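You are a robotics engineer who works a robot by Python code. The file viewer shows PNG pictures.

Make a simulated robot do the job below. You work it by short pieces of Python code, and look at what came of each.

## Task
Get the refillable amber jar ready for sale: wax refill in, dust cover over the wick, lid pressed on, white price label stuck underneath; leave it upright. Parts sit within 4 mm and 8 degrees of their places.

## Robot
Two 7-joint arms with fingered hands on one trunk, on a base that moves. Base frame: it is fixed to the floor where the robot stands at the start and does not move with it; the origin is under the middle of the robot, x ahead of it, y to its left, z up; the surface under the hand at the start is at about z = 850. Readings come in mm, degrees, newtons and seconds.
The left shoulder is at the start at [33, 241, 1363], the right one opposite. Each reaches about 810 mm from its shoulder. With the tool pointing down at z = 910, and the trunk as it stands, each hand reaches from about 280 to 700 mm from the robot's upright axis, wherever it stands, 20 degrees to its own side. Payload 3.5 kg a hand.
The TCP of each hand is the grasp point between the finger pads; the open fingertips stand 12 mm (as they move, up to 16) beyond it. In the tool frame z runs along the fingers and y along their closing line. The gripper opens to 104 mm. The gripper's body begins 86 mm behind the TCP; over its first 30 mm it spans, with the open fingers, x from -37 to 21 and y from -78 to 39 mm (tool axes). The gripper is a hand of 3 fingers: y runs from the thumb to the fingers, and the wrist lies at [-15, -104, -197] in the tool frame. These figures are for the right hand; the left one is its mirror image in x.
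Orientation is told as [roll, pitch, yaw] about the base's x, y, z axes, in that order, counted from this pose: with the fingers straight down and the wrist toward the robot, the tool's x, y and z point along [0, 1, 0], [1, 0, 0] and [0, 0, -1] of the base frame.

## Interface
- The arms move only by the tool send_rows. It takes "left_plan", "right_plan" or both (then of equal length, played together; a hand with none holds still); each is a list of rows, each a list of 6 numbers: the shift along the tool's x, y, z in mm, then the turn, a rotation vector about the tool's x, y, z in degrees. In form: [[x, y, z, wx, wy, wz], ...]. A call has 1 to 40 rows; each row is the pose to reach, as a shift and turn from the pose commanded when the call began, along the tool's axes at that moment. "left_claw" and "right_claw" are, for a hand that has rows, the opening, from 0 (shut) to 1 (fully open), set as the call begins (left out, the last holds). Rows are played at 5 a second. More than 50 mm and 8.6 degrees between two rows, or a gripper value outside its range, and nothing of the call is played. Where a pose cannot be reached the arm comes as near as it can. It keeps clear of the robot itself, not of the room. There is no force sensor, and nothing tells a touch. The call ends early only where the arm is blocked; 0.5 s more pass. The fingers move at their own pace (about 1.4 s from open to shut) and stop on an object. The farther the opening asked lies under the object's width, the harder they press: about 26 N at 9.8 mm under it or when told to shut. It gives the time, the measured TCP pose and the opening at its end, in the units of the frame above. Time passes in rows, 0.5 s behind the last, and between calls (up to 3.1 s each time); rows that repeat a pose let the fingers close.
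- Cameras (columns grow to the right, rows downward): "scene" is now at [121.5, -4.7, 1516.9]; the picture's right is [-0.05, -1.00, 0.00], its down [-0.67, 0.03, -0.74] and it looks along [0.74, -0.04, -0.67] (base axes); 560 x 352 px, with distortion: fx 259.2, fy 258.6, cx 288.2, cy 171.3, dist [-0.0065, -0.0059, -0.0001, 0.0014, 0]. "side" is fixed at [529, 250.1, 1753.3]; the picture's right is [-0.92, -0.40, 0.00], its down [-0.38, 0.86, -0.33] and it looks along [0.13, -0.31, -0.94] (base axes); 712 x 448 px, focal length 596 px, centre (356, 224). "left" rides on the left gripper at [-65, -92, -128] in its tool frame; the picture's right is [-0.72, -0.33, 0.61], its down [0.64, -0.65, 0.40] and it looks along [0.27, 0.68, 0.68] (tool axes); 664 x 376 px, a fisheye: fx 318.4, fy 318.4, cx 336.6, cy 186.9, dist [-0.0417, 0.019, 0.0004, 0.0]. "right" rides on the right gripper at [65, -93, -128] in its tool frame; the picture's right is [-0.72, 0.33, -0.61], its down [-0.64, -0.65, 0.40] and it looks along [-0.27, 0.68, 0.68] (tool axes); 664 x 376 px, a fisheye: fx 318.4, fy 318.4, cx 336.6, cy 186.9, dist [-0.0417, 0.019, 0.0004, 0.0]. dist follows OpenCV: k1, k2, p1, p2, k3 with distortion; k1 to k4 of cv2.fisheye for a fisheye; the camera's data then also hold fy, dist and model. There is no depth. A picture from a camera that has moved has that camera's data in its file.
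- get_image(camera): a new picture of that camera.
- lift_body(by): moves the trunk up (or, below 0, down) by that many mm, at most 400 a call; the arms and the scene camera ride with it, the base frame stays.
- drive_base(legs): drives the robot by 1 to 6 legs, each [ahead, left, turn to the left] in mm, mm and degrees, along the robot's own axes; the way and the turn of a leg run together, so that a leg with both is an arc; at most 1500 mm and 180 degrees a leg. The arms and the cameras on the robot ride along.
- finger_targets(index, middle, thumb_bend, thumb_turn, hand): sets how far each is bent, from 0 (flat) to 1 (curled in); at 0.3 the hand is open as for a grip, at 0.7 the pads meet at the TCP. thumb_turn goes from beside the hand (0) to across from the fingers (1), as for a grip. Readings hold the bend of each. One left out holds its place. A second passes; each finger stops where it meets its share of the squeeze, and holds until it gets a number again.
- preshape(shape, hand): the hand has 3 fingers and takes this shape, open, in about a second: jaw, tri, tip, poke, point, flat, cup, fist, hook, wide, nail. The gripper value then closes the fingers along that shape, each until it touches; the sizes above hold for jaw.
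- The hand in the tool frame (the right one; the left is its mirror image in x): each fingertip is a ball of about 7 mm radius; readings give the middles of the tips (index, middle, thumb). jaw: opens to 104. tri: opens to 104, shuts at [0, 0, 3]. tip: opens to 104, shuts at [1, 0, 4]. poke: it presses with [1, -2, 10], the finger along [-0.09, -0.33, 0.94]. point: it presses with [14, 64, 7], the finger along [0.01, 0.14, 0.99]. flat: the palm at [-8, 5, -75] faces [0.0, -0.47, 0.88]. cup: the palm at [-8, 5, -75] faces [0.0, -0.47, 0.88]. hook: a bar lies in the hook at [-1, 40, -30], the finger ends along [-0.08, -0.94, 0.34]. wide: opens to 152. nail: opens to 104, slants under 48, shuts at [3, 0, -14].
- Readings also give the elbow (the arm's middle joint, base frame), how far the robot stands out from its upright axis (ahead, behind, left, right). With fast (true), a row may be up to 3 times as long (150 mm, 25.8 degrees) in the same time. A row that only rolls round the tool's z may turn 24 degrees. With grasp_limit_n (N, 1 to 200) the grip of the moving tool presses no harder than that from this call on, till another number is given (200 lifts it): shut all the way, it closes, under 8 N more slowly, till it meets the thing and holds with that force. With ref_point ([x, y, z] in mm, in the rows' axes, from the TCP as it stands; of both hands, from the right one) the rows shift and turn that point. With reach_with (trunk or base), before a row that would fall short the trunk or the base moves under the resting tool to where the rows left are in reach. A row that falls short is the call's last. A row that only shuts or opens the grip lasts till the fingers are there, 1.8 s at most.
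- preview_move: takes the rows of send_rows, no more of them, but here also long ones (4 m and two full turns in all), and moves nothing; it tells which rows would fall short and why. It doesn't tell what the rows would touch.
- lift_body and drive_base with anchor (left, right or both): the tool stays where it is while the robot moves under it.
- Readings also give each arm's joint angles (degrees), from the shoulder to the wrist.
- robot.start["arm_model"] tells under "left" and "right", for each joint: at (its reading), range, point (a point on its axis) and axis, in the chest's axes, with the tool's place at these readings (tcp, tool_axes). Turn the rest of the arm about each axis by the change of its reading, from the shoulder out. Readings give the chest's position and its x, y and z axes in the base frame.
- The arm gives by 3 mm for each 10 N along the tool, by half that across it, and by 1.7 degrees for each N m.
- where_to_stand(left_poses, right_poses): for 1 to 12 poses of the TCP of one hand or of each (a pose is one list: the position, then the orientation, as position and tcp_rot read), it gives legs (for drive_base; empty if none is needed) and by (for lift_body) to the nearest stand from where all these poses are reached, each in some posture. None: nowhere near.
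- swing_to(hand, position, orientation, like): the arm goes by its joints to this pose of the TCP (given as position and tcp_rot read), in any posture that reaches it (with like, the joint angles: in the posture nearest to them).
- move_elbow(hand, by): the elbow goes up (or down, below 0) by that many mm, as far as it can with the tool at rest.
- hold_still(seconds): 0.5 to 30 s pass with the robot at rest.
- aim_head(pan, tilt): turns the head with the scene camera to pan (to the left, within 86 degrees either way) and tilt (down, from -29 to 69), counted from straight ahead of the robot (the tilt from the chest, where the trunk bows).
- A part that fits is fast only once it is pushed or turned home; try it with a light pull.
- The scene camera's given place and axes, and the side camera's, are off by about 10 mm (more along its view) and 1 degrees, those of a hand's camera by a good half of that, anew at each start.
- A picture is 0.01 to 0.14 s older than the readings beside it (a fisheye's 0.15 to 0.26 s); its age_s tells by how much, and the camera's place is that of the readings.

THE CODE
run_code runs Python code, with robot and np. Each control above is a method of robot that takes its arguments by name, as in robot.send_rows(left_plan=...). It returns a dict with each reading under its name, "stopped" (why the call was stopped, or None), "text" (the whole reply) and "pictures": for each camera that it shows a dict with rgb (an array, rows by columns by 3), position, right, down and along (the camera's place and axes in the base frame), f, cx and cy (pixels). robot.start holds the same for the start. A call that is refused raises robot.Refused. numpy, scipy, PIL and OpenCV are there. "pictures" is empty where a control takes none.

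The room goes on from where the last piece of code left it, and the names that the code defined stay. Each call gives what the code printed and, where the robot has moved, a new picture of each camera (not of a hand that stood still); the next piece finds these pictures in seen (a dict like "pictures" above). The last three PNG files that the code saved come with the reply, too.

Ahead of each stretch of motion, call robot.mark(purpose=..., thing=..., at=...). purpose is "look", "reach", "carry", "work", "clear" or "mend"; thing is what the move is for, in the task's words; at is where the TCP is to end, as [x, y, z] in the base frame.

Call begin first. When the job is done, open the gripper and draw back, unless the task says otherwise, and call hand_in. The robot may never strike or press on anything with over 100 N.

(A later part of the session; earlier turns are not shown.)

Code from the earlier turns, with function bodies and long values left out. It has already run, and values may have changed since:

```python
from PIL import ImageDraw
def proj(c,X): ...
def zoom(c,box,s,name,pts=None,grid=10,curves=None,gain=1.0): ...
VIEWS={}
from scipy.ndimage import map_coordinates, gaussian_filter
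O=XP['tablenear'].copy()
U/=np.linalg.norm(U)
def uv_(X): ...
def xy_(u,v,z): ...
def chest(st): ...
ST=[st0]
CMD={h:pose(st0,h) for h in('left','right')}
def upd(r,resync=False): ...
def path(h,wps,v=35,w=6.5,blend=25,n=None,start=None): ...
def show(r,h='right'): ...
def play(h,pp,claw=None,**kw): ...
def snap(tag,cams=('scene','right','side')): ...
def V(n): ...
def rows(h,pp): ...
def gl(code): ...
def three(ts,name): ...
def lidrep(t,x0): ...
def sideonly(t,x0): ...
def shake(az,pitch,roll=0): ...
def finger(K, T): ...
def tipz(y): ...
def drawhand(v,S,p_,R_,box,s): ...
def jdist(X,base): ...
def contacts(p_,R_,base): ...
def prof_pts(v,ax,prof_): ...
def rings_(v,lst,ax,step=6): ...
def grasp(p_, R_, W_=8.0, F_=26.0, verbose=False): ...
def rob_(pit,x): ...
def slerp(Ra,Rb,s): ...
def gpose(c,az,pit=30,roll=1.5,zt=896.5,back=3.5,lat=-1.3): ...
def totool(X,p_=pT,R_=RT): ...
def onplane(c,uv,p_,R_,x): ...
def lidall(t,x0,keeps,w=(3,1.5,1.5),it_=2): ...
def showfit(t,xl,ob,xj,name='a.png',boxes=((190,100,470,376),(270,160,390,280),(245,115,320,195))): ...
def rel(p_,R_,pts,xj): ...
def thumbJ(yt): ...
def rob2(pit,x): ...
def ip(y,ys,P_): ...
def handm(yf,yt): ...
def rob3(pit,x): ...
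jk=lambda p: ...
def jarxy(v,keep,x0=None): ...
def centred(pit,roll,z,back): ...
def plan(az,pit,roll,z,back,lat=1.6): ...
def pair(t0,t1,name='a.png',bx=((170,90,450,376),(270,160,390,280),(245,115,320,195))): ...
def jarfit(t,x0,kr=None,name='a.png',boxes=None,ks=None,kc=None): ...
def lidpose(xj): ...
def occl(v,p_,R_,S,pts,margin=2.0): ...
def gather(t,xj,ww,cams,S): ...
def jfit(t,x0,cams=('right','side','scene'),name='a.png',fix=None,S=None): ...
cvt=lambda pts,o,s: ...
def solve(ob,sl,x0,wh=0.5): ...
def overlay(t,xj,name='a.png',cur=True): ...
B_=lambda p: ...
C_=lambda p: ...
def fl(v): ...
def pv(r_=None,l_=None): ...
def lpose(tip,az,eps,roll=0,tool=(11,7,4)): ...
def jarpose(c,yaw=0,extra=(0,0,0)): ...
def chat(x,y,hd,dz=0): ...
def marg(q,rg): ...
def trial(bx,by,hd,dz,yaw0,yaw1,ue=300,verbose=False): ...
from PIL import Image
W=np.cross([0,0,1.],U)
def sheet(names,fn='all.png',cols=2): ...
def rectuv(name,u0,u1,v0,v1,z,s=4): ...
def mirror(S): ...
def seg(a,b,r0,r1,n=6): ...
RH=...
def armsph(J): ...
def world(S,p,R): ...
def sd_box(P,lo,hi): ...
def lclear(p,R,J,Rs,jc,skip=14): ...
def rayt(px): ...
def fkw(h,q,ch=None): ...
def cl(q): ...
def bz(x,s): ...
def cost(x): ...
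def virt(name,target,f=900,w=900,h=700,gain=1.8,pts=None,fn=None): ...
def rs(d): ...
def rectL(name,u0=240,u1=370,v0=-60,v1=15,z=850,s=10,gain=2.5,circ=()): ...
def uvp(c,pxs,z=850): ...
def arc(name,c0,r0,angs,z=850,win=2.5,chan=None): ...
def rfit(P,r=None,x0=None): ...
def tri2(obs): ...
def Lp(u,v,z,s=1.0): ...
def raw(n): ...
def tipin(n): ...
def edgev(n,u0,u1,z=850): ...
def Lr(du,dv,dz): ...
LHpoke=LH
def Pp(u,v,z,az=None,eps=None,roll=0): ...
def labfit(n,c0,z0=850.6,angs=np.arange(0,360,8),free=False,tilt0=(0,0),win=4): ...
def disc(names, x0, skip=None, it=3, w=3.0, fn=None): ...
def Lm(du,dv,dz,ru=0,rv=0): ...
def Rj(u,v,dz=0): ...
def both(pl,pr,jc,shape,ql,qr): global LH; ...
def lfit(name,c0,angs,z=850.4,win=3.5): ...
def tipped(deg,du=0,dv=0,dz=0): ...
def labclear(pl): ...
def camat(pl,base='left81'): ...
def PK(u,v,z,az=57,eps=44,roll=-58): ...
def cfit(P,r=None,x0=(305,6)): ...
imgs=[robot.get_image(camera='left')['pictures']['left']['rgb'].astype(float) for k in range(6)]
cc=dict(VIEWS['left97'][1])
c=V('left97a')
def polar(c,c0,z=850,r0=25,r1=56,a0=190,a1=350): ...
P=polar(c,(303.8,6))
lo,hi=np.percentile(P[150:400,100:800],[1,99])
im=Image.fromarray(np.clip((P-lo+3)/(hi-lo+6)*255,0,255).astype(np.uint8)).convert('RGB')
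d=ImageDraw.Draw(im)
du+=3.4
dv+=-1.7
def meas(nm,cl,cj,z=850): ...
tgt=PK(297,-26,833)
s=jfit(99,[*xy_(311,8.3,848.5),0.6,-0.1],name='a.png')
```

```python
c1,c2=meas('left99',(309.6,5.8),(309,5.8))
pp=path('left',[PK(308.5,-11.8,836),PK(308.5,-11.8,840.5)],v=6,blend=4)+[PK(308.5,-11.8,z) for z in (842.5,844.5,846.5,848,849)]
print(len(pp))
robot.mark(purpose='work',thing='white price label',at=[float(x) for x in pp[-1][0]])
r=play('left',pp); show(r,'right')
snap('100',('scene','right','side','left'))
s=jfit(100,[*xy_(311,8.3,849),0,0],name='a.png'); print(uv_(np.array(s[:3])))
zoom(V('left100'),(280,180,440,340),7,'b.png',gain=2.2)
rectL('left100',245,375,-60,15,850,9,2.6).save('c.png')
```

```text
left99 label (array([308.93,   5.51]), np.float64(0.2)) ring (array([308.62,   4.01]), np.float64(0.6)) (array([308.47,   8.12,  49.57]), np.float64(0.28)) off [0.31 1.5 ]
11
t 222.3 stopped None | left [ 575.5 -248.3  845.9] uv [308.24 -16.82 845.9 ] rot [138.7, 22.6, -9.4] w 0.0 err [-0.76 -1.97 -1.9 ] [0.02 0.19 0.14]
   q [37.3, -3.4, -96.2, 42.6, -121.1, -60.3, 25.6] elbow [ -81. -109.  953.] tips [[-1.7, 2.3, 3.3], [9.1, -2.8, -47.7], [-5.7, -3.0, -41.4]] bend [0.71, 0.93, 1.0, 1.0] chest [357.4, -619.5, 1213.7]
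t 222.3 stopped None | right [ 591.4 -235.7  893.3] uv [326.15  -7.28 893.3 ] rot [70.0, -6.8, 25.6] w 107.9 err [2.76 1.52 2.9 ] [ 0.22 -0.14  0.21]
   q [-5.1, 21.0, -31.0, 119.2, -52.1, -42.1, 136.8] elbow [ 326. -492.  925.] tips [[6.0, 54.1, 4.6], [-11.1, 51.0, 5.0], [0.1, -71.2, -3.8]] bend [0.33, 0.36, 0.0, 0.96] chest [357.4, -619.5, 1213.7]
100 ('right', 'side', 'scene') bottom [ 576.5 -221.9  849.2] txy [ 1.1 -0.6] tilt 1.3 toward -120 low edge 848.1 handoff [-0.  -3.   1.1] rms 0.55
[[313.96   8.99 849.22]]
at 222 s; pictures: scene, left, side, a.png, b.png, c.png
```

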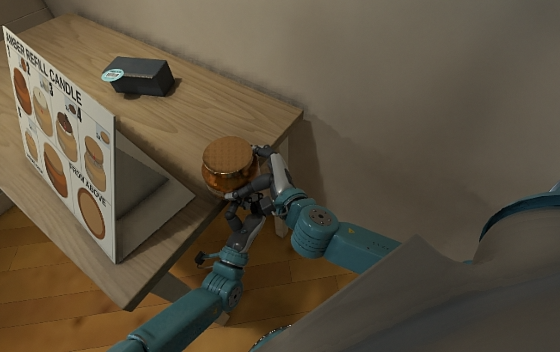

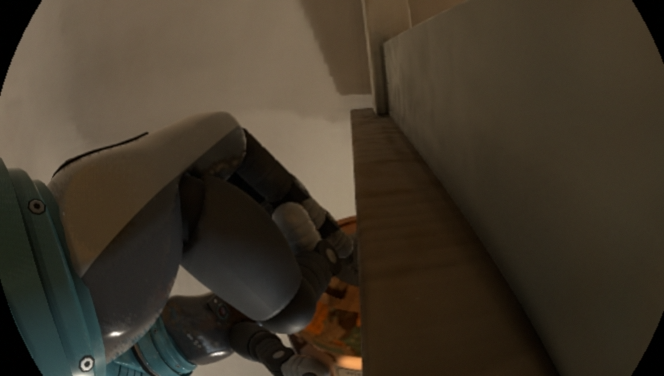

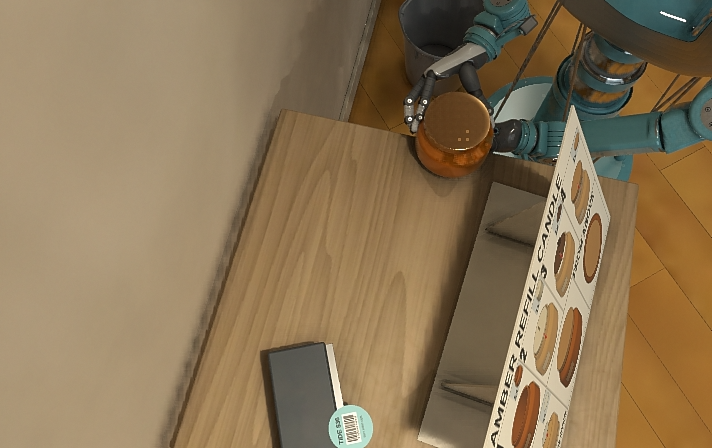

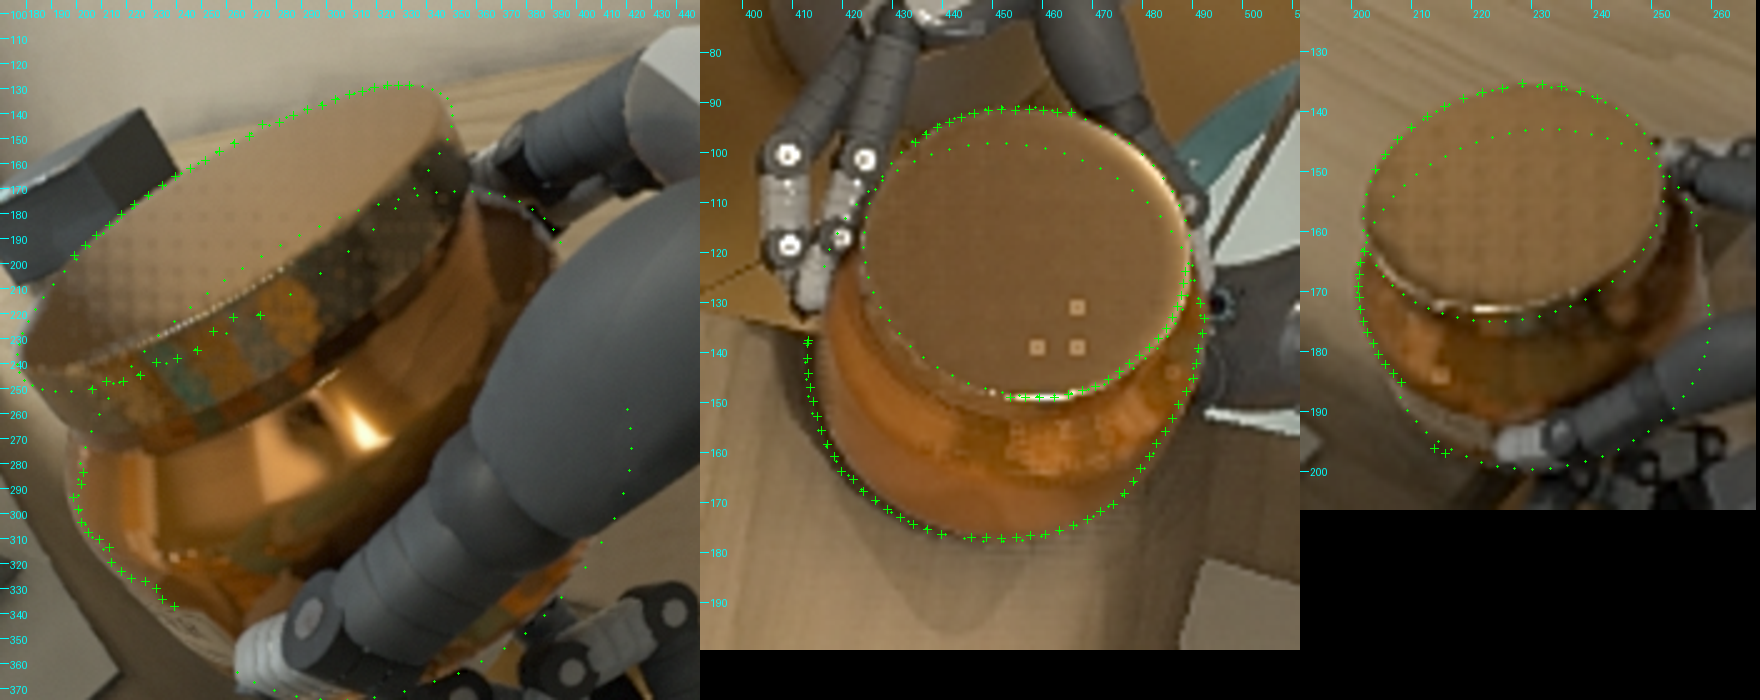

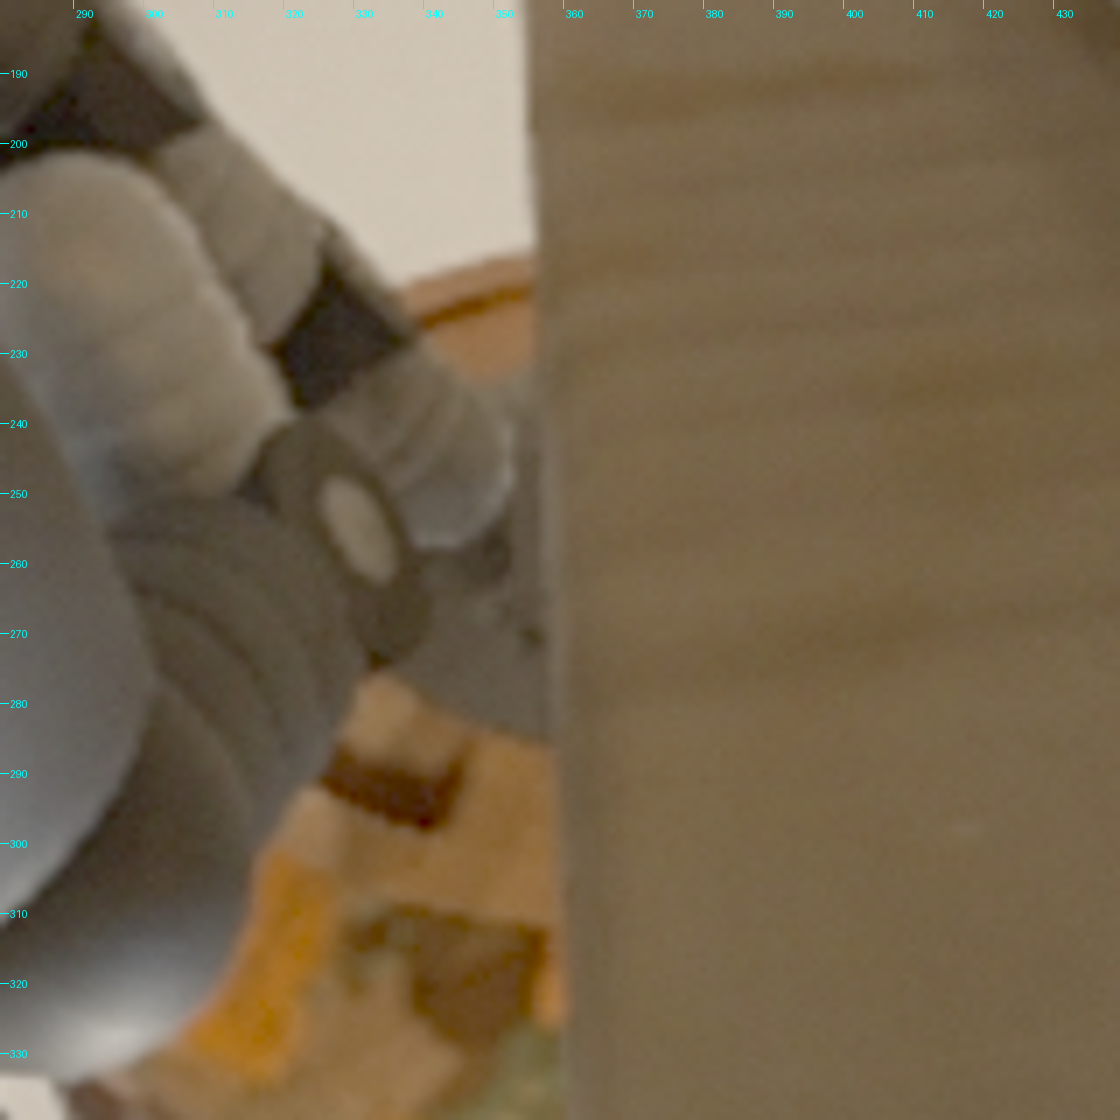

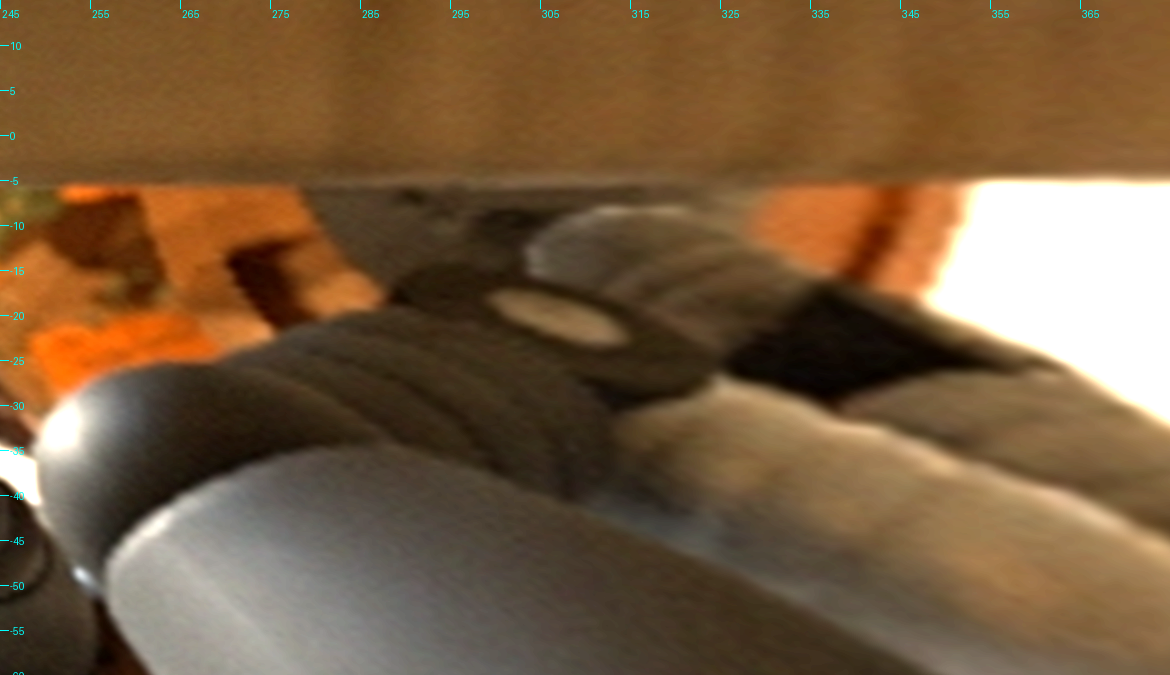

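```python
pp=[PK(308.5,-11.8,847),PK(308.5,-12,843)]+path('left',[PK(297,-26,833)],v=9,start=PK(308.5,-12,843))
robot.mark(purpose='clear',thing='white price label',at=[float(x) for x in pp[-1][0]])
r=play('left',pp); show(r,'right')
snap('101',('scene','right','side','left'))
s=jfit(101,[*xy_(311.5,8.3,848.5),0.4,0.2],name='a.png'); print(uv_(np.array(s[:3])))
I=Image.new('RGB',(1170,1350)); I.paste(rectL('left99',245,375,-60,15,850,9,2.6),(0,0)); I.paste(rectL('left101',245,375,-60,15,850,9,2.6),(0,675)); I.save('c.png')
```

```text
t 224.2 stopped None | left [ 567.5 -262.8  830.8] uv [297.76 -29.64 830.8 ] rot [138.9, 22.5, -9.3] w 0.0 err [ 0.   -0.43 -1.  ] [0.19 0.06 0.16]
   q [35.1, -4.4, -97.2, 39.5, -122.1, -63.4, 26.2] elbow [ -82. -123.  946.] tips [[-2.4, 1.3, 3.3], [9.1, -2.8, -47.7], [-5.7, -3.0, -41.4]] bend [0.71, 0.93, 1.0, 1.0] chest [357.6, -619.9, 1213.8]
t 224.2 stopped None | right [ 591.2 -236.   891.9] uv [325.9   -7.54 891.9 ] rot [69.9, -6.8, 25.4] w 107.9 err [2.56 1.22 1.5 ] [ 0.13 -0.19 -0.  ]
   q [-5.3, 20.9, -31.0, 119.1, -52.4, -42.0, 137.0] elbow [ 323. -499.  929.] tips [[6.0, 54.1, 4.6], [-11.1, 51.0, 5.0], [0.2, -71.1, -3.5]] bend [0.33, 0.36, 0.0, 0.97] chest [357.6, -619.9, 1213.8]
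101 ('right', 'side', 'scene') bottom [ 576.4 -223.4  848.5] txy [0.4 0.2] tilt 0.4 toward -66 low edge 848.1 handoff [-1.4  1.1  2.2] rms 0.47
[[313.63   7.5  848.46]]
at 224 s; pictures: scene, left, side, a.png, c.png
```

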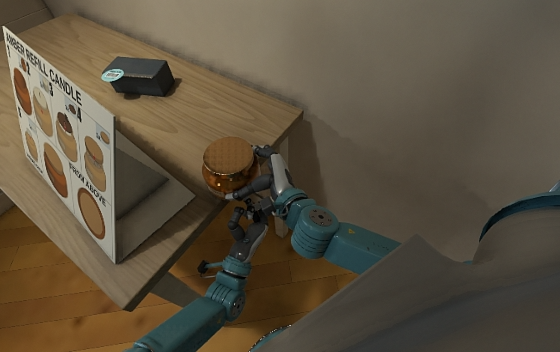

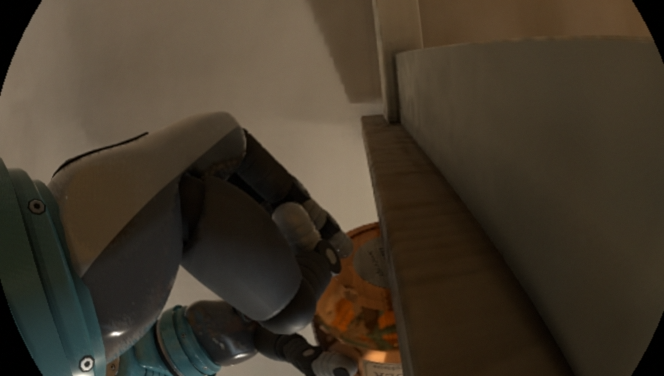

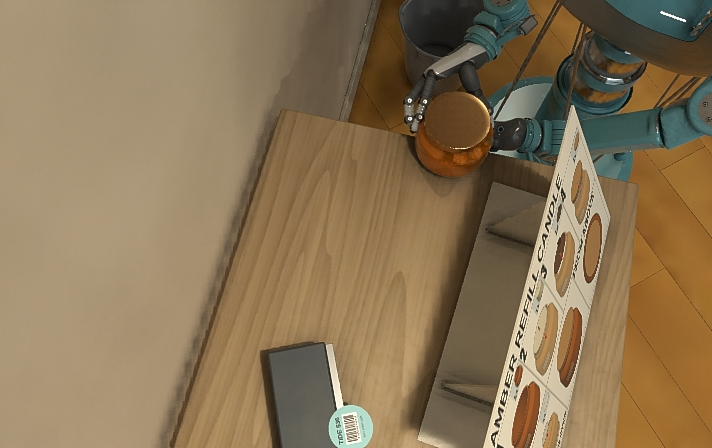

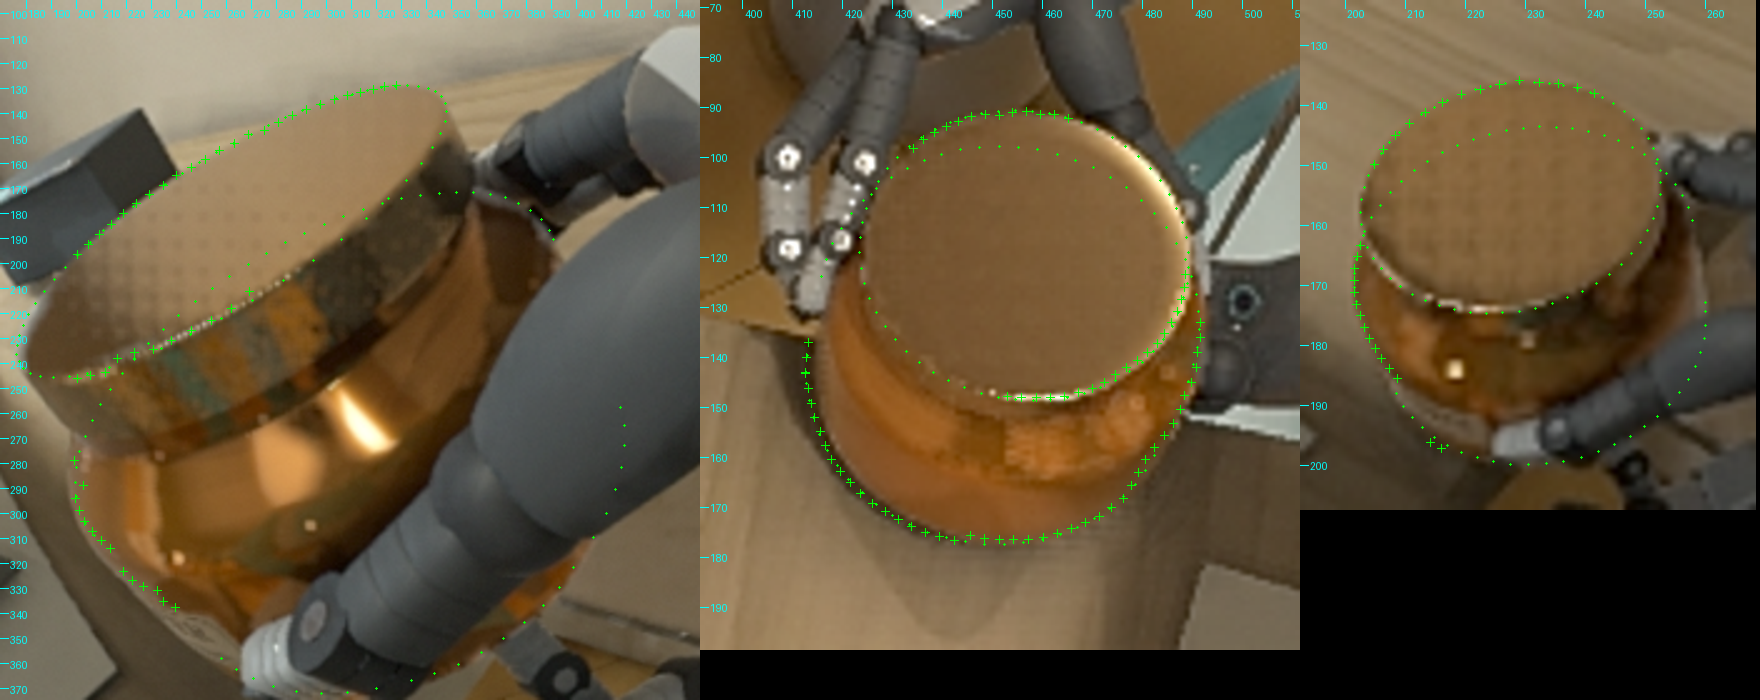

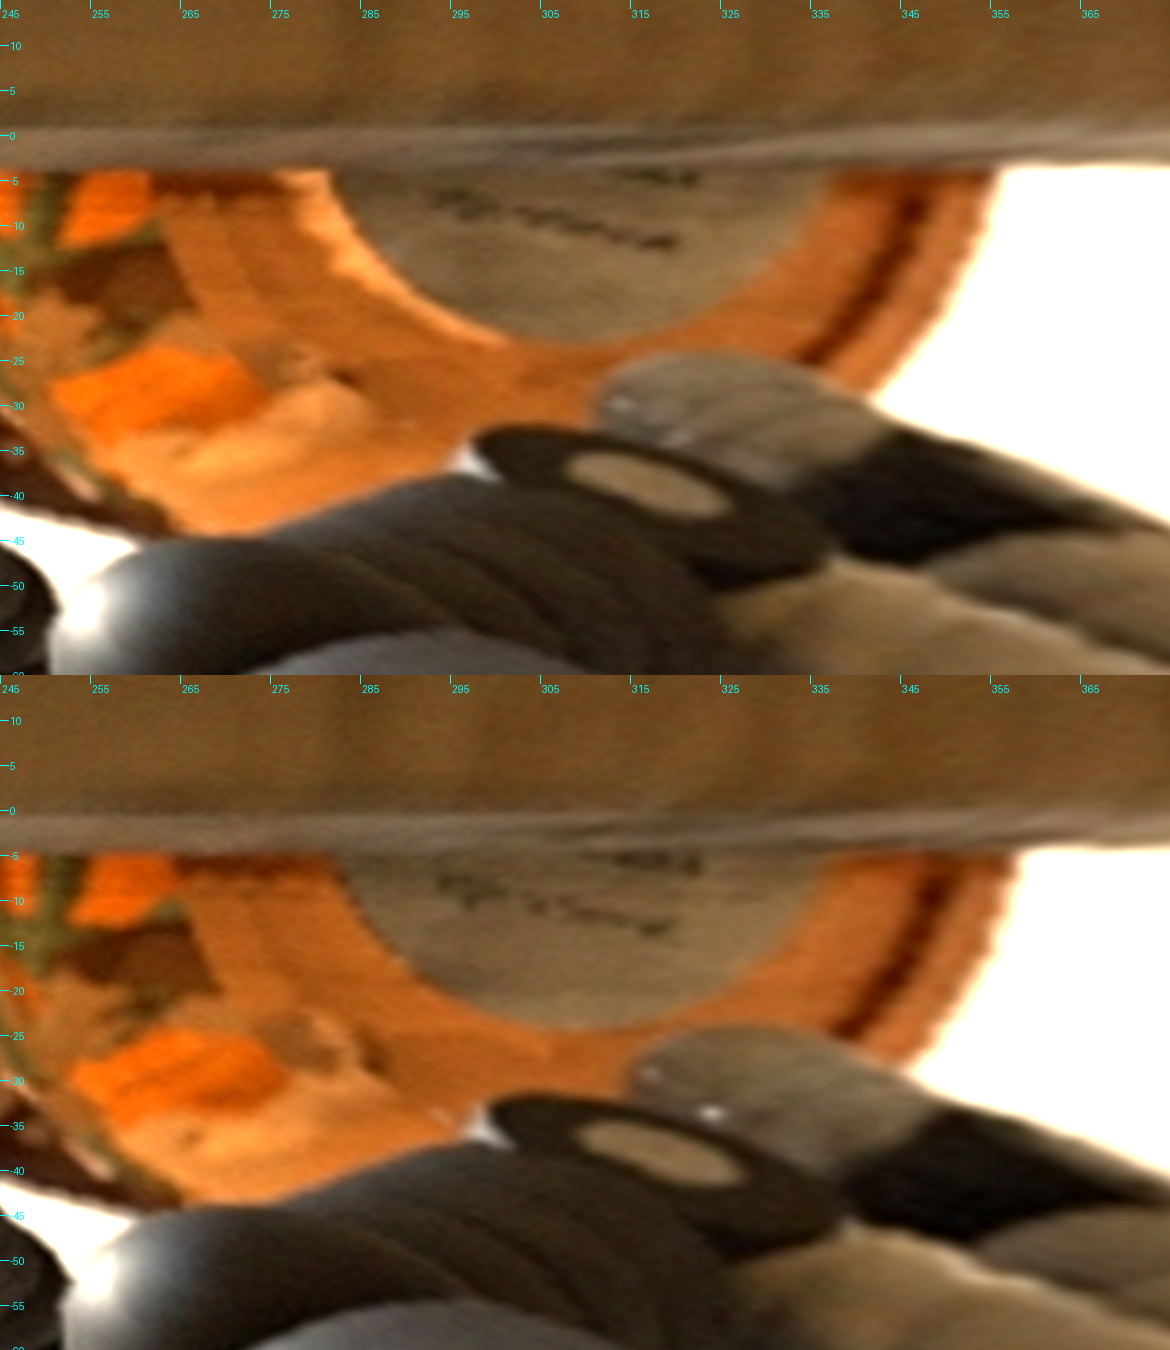

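```python
du+=6; dv+=7
tgt=tipped(0,du,dv,0.9)
robot.mark(purpose='carry',thing='amber jar',at=[float(x) for x in tgt[0]])
r=play('right',path('right',[tgt],n=4)+[tgt])
snap('102',('scene','right','side','left'))
s=jfit(102,[*xy_(318,14,848.5),0.4,0.2],name='a.png'); print(uv_(np.array(s[:3])))
I=Image.new('RGB',(1170,1350)); I.paste(rectL('left101',245,375,-60,15,850,9,2.6),(0,0)); I.paste(rectL('left102',245,375,-60,15,850,9,2.6),(0,675)); I.save('c.png')
sheet(['scene0','side0','scene102','side102'],'b.png')
```

```text
t 225.3 stopped None | right [ 593.7 -229.2  892.7] uv [329.58  -1.3  892.7 ] rot [69.9, -6.8, 25.6] w 107.6 err [0.42 0.05 2.3 ] [ 0.13 -0.19  0.2 ]
   q [-4.1, 20.9, -30.7, 118.1, -51.2, -41.5, 136.7] elbow [ 327. -489.  925.] tips [[6.2, 53.3, 4.9], [-11.1, 51.0, 5.0], [0.2, -71.1, -3.5]] bend [0.33, 0.36, 0.0, 0.96] chest [357.1, -620.1, 1213.8]
102 ('right', 'side', 'scene') bottom [ 578.4 -216.5  848.6] txy [0.4 0.3] tilt 0.5 toward -55 low edge 848.2 handoff [ 1.3 -0.   1.7] rms 0.44
[[316.82  13.99 848.63]]
at 225 s; pictures: scene, right, side, a.png, c.png, b.png
```

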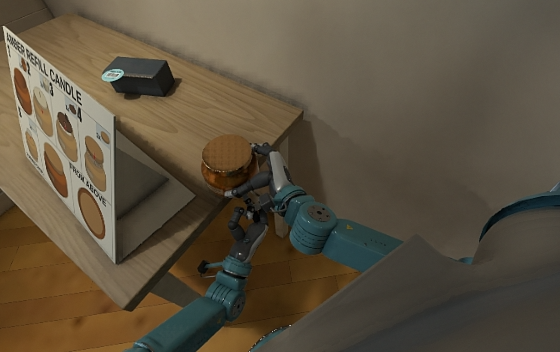

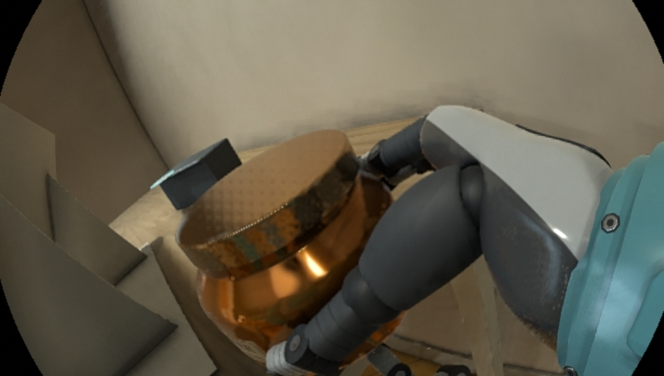

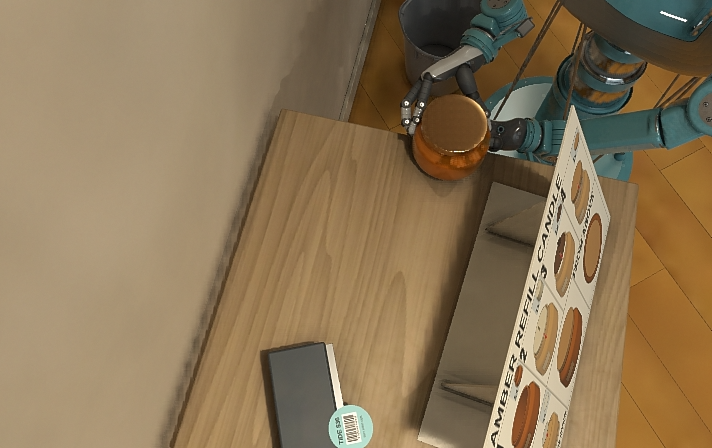

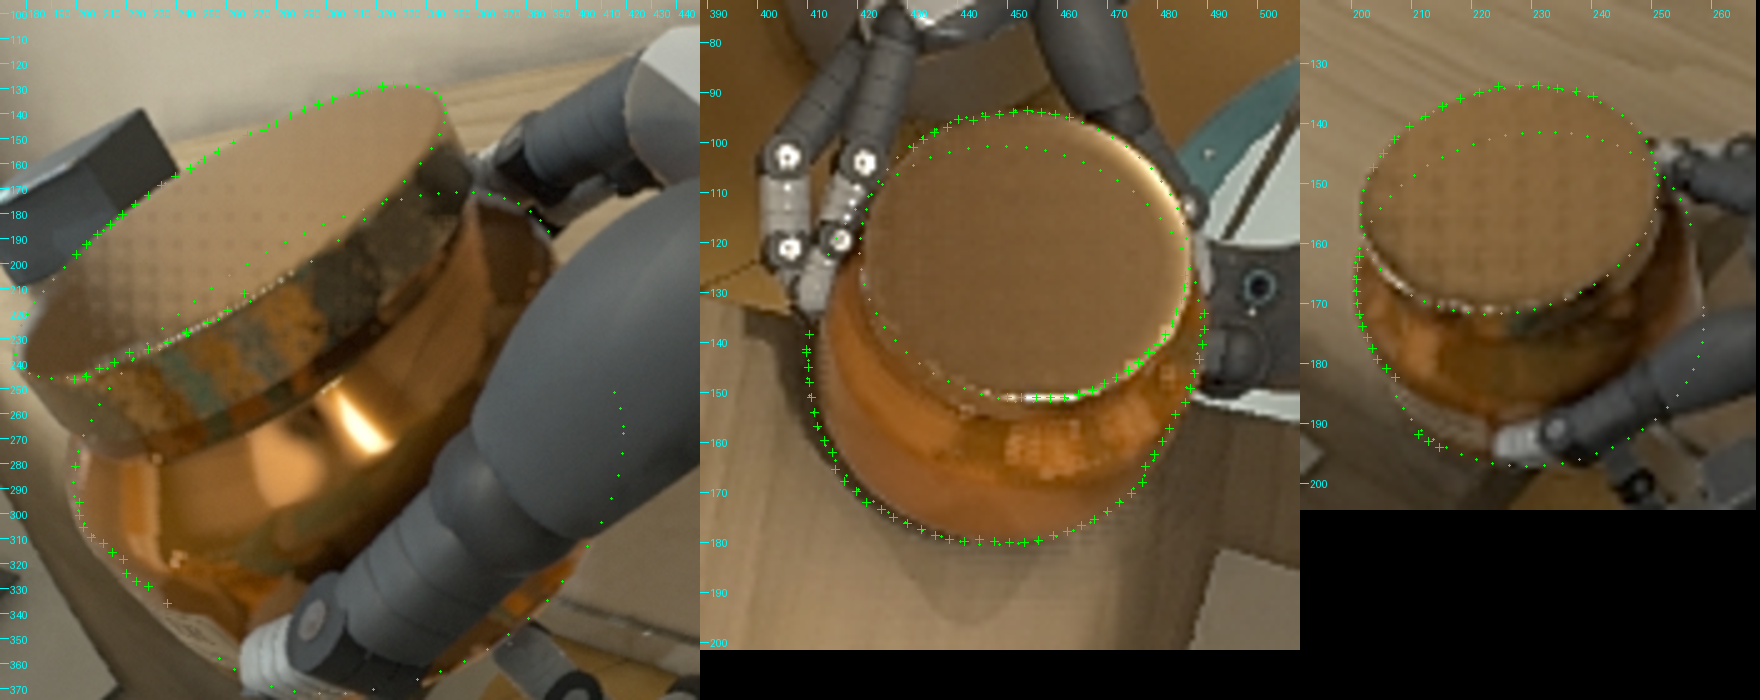

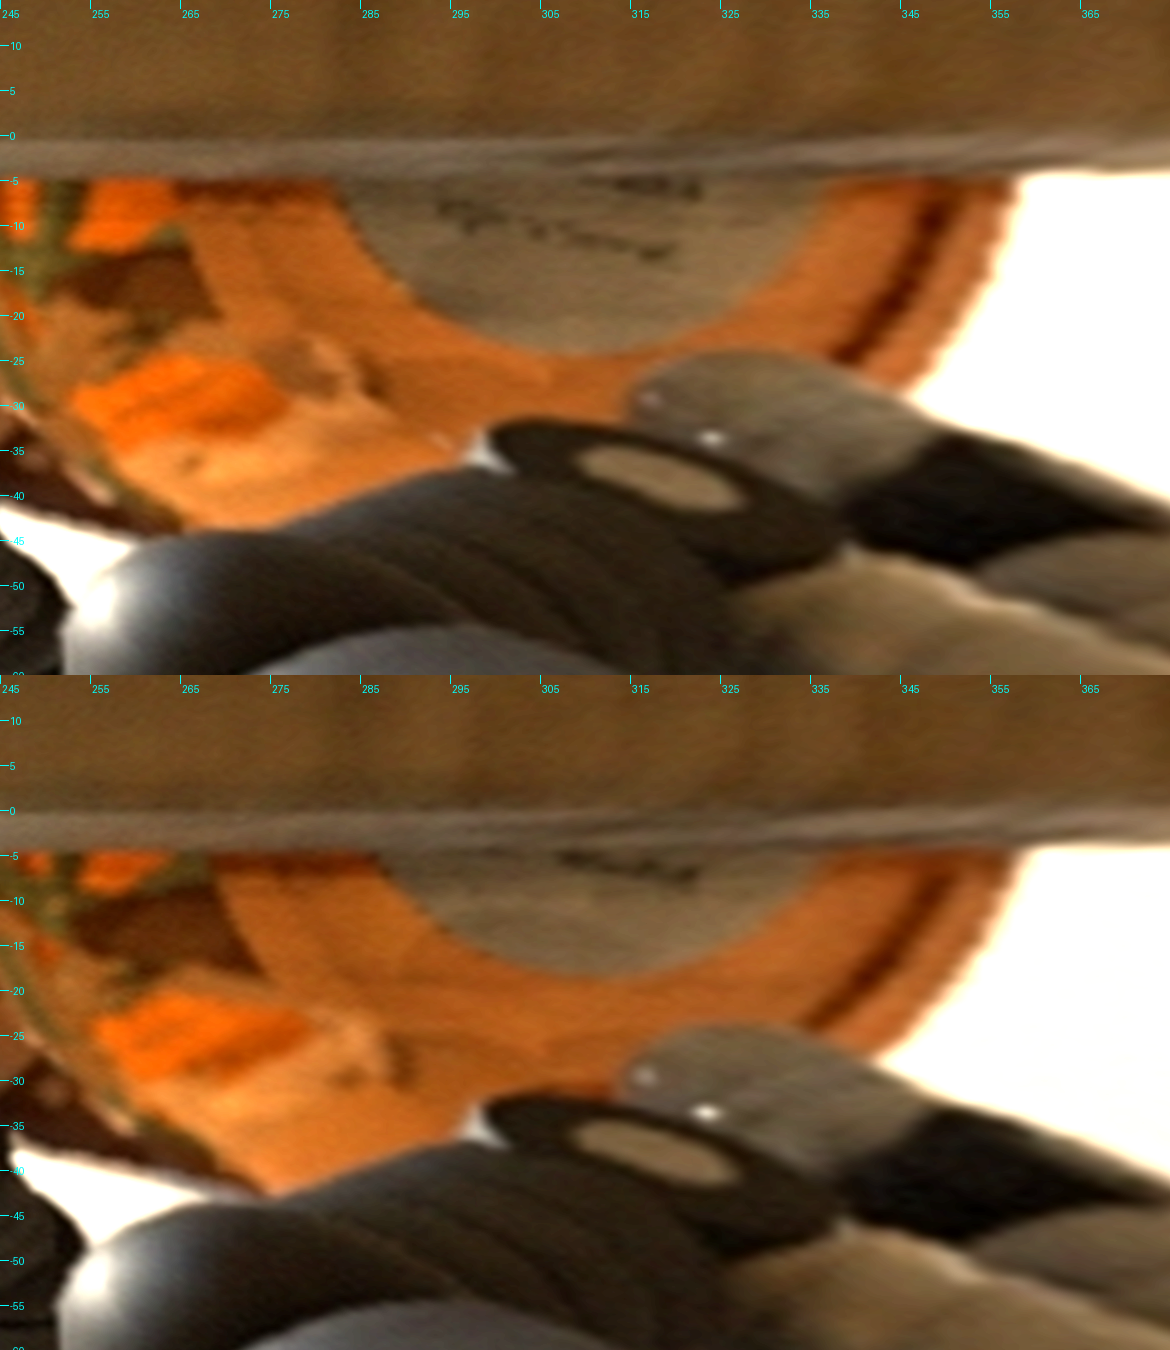

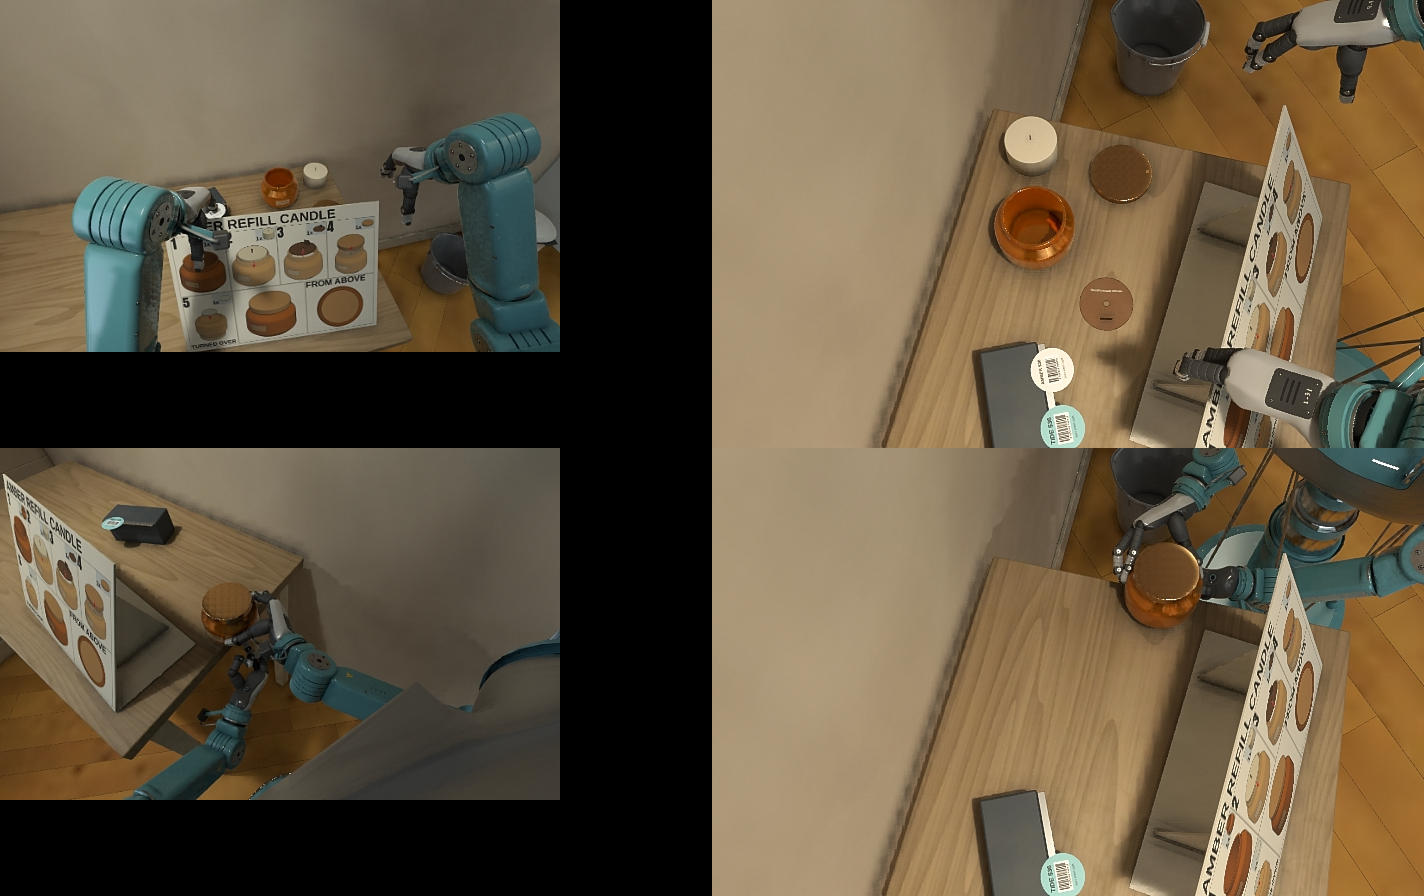

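```python
print([k for k in VIEWS][:40])
I=Image.new('RGB',(1500,1200))
I.paste(zoom(V('scene0'),(160,195,390,352),4,None,grid=0,gain=1.3),(0,0))
I.paste(zoom(V('scene0'),(245,155,315,220),8,None,grid=0,gain=1.3),(930,0))
I.paste(zoom(V('side0'),(265,170,380,285),5,None,grid=0,gain=1.3),(0,630))
I.paste(zoom(V('scene102'),(190,125,270,205),7,None,grid=0,gain=1.3),(600,630))
I.save('a.png')
```

```text
['scene0', 'right0', 'left0', 'side0', 'scene1', 'right1', 'left1', 'side1', 'scene2', 'right2', 'left2', 'side2', 'scene3', 'right3', 'side3', 'scene4', 'right4', 'side4', 'scene5', 'right5', 'side5', 'scene6', 'right6', 'left6', 'side6', 'scene7', 'right7', 'left7', 'side7', 'scene8', 'right8', 'left8', 'side8', 'scene9', 'right9', 'side9', 'scene10', 'right10', 'side10', 'scene11']
at 225 s; pictures: a.png
```

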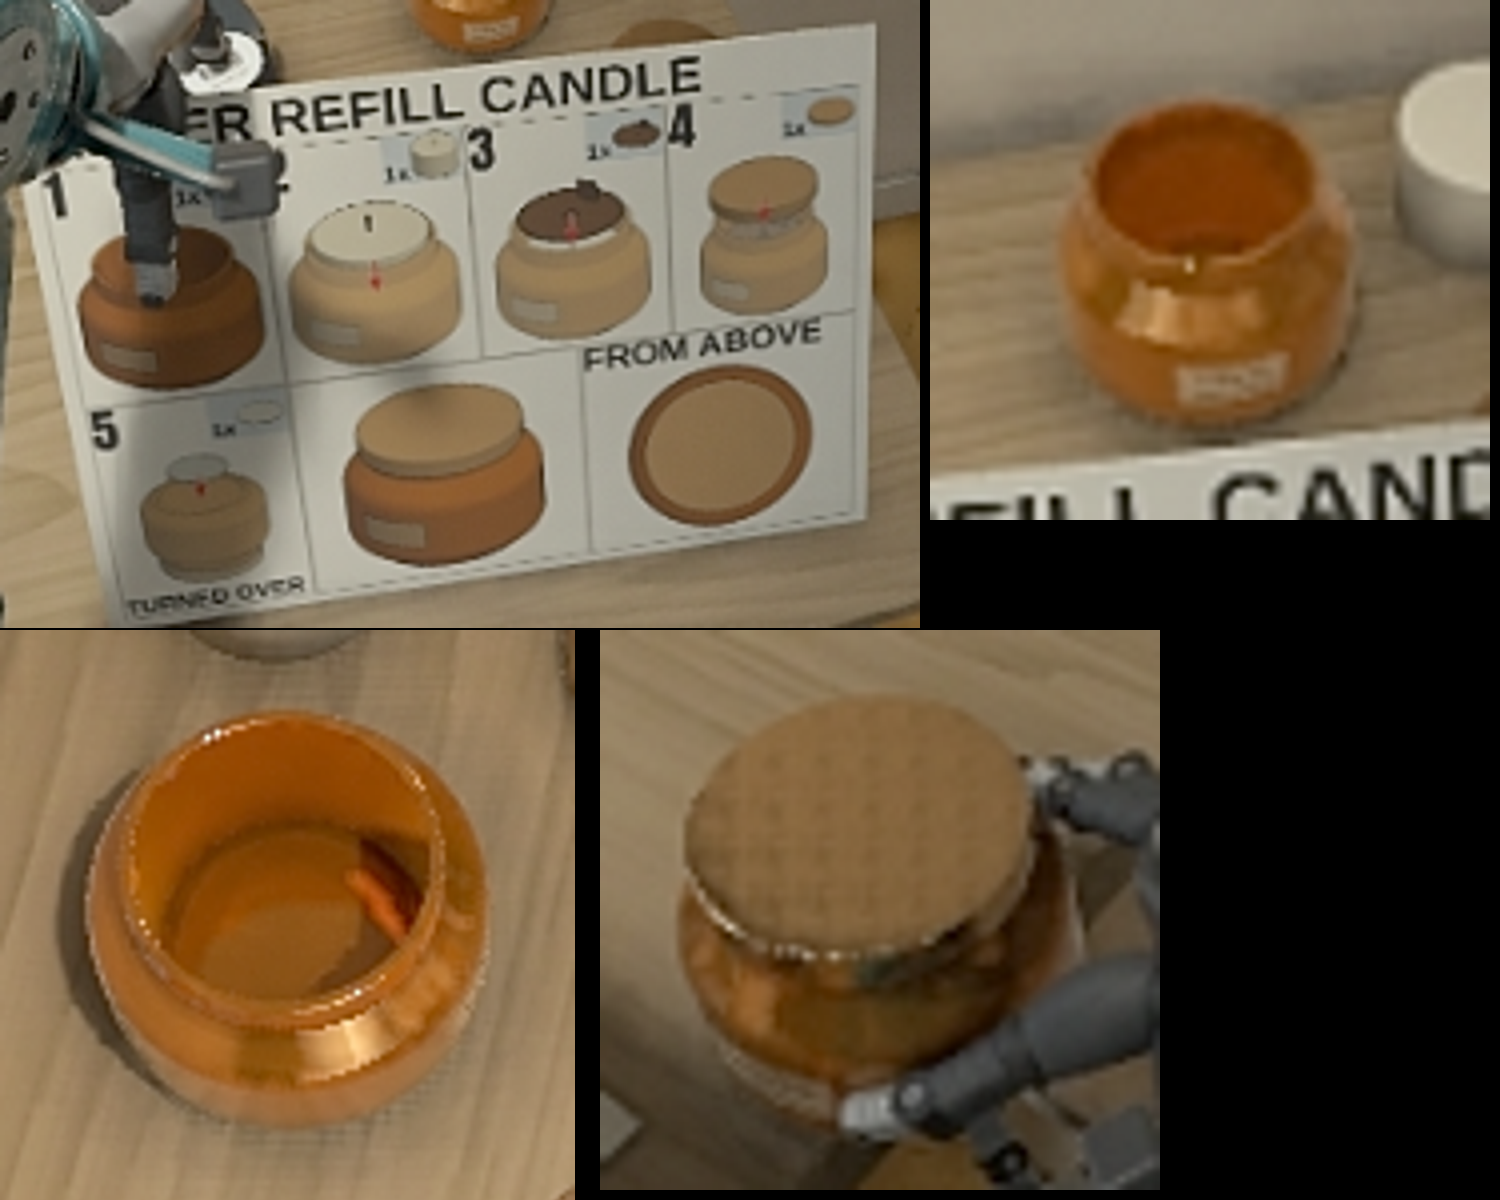

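```python
ch=chest(ST[0]); qL=np.array(ST[0]['left_joint angles'],float); qR=np.array(ST[0]['right_joint angles'],float)
p_,R_=CMD['right']; offR=p_-xy_(316.8,14,850)
tR=(xy_(472,202,850)+offR+[0,0,-0.4],R_)
ppr=path('right',[tR],v=24); n=len(ppr)
outL=PK(235,-105,835,59,36,-30)
ppl=path('left',[PK(275,-55,831,58,42,-50),outL],n=n-3); ppl=ppl+[ppl[-1]]*3
q1,q2=qL,qR
for a,b in zip(ppl,ppr):
    q1,q2,e1,e2,o=both(a,b,np.r_[(b[0]-offR)[:2],850],LHpoke,q1,q2)
    J=fkw('right',q2)[2]; S=world(RH,*b)+armsph(J); Q=uv_(np.array([s[0] for s in S])); rr=np.array([s[1] for s in S])
    print(e1,e2,o,q1.round(0),q2.round(0),'Rtable',sd_box(Q,(0,-1,819),(610,1100,850)).__sub__(rr).min().round(0),'umax',(Q[:,0]+rr).max().round(0))
print(n,robot.preview_move(left_plan=rows('left',ppl),right_plan=rows('right',ppr))['text'][:400])
```

```text
0.0 0.0 {'table': 26, 'tabletip': 22, 'card': 76, 'leg': 40, 'right': 43, 'jar': 22} [  35.   -3.  -96.   44. -121.  -62.   23.] [ -3.  21. -31. 117. -50. -41. 137.] Rtable 28.0 umax 408.0
0.0 0.0 {'table': 35, 'tabletip': 30, 'card': 83, 'leg': 41, 'right': 44, 'jar': 36} [  33.   -0.  -95.   49. -120.  -59.   17.] [ -0.  21. -30. 115. -48. -41. 136.] Rtable 26.0 umax 418.0
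0.0 0.0 {'table': 48, 'tabletip': 42, 'card': 94, 'leg': 47, 'right': 62, 'jar': 67} [  30.    2.  -93.   56. -118.  -56.    8.] [  3.  21. -30. 112. -45. -40. 136.] Rtable 26.0 umax 432.0
0.0 0.0 {'table': 59, 'tabletip': 53, 'card': 101, 'leg': 58, 'right': 79, 'jar': 99} [  27.    4.  -91.   61. -116.  -54.    0.] [  7.  21. -30. 108. -43. -39. 135.] Rtable 26.0 umax 446.0
0.0 0.0 {'table': 69, 'tabletip': 62, 'card': 108, 'leg': 70, 'right': 86, 'jar': 132} [  24.    6.  -88.   66. -114.  -51.   -8.] [ 11.  21. -29. 104. -41. -38. 135.] Rtable 26.0 umax 460.0
0.0 0.0 {'table': 77, 'tabletip': 70, 'card': 115, 'leg': 83, 'right': 86, 'jar': 164} [  21.    7.  -86.   70. -111.  -50.  -16.] [ 14.  21. -29. 100. -39. -36. 135.] Rtable 26.0 umax 474.0
0.0 0.0 {'table': 86, 'tabletip': 79, 'card': 124, 'leg': 98, 'right': 93, 'jar': 197} [  18.    8.  -84.   74. -109.  -48.  -24.] [ 18.  21. -29.  96. -38. -34. 135.] Rtable 26.0 umax 488.0
0.0 0.0 {'table': 95, 'tabletip': 88, 'card': 132, 'leg': 113, 'right': 107, 'jar': 231} [  15.    8.  -82.   77. -107.  -48.  -31.] [ 21.  20. -29.  91. -36. -32. 135.] Rtable 26.0 umax 502.0
0.0 0.0 {'table': 101, 'tabletip': 94, 'card': 138, 'leg': 123, 'right': 124, 'jar': 260} [  13.    8.  -81.   78. -106.  -48.  -36.] [ 25.  20. -29.  86. -35. -30. 135.] Rtable 26.0 umax 517.0
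0.0 0.0 {'table': 104, 'tabletip': 97, 'card': 141, 'leg': 128, 'right': 140, 'jar': 286} [  12.    8.  -80.   79. -105.  -48.  -38.] [ 29.  19. -29.  80. -35. -28. 136.] Rtable 26.0 umax 531.0
0.0 0.0 {'table': 104, 'tabletip': 97, 'card': 141, 'leg': 128, 'right': 151, 'jar': 308} [  12.    8.  -80.   79. -105.  -48.  -38.] [ 33.  18. -29.  74. -35. -25. 136.] Rtable 25.0 umax 545.0
0.0 0.0 {'table': 104, 'tabletip': 97, 'card': 141, 'leg': 128, 'right': 156, 'jar': 323} [  12.    8.  -80.   79. -105.  -48.  -38.] [ 35.  17. -29.  69. -35. -22. 137.] Rtable 25.0 umax 554.0
0.0 0.0 {'table': 104, 'tabletip': 97, 'card': 141, 'leg': 128, 'right': 159, 'jar': 330} [  12.    8.  -80.   79. -105.  -48.  -38.] [ 36.  16. -29.  67. -36. -21. 137.] Rtable 25.0 umax 559.0
13 every row is in reach
left fingertips at the last pose, as now bent (base frame): [[522.0, -348.0, 832.0], [505.0, -391.0, 810.0], [499.0, -376.0, 808.0]]
right fingertips at the last pose, as now bent (base frame): [[758.0, 12.0, 901.0], [760.0, 7.0, 885.0], [651.0, -50.0, 884.0]]
at 225 s; pictures: scene, side
```

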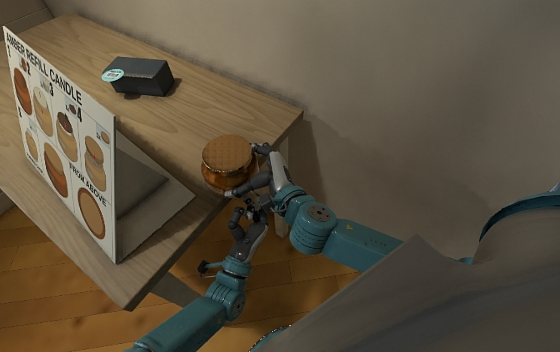

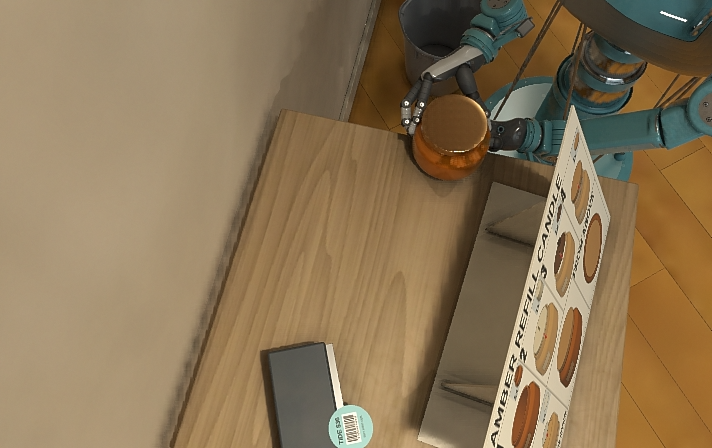

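```python
robot.mark(purpose='carry',thing='amber jar',at=[float(x) for x in tR[0]])
r=robot.send_rows(left_plan=rows('left',ppl),right_plan=rows('right',ppr)); CMD['left']=ppl[-1]; CMD['right']=ppr[-1]; upd(r); show(r,'right'); show(r,'left')
snap('103',('scene','right','side','left'))
s=jfit(103,[*xy_(471.5,202,849),0.4,0.0],name='a.png'); s=jfit(103,s,name='a.png'); print(uv_(np.array(s[:3])))
```

```text
t 228.3 stopped None | right [712.8 -16.7 894. ] uv [484.95 186.32 894.  ] rot [70.0, -6.7, 25.6] w 107.1 err [ 0.65 -0.29  4.  ] [ 0.18 -0.05  0.21]
   q [36.3, 16.0, -27.7, 67.0, -34.6, -20.7, 135.3] elbow [ 386. -302.  970.] tips [[6.4, 51.8, 5.6], [-10.7, 49.1, 4.3], [1.1, -71.2, -4.1]] bend [0.33, 0.38, 0.0, 0.96] chest [356.6, -620.8, 1214.5]
t 228.3 stopped None | left [ 522.1 -351.3  832.4] uv [ 237.19 -108.53  832.4 ] rot [145.4, 44.2, 14.5] w 0.0 err [ 1.08 -0.76 -0.55] [ 0.02 -0.28  0.03]
   q [11.8, 7.9, -80.5, 78.4, -105.3, -48.1, -37.8] elbow [-185. -193.  908.] tips [[-2.4, 1.3, 3.3], [9.1, -2.8, -47.7], [-5.7, -3.0, -41.4]] bend [0.71, 0.93, 1.0, 1.0] chest [356.6, -620.8, 1214.5]
103 ('right', 'side', 'scene') bottom [694.5  -1.7 849.6] txy [ 0.2 -0.2] tilt 0.3 toward -144 low edge 849.3 handoff [-0.3  1.1  0.3] rms 0.43
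103 ('right', 'side', 'scene') bottom [694.1  -2.1 849.7] txy [-0.  -0.1] tilt 0.1 toward 150 low edge 849.6 handoff [-1.5 -0.   0.7] rms 0.46
[[469.19 204.01 849.69]]
at 228 s; pictures: scene, right, left, side, a.png
```

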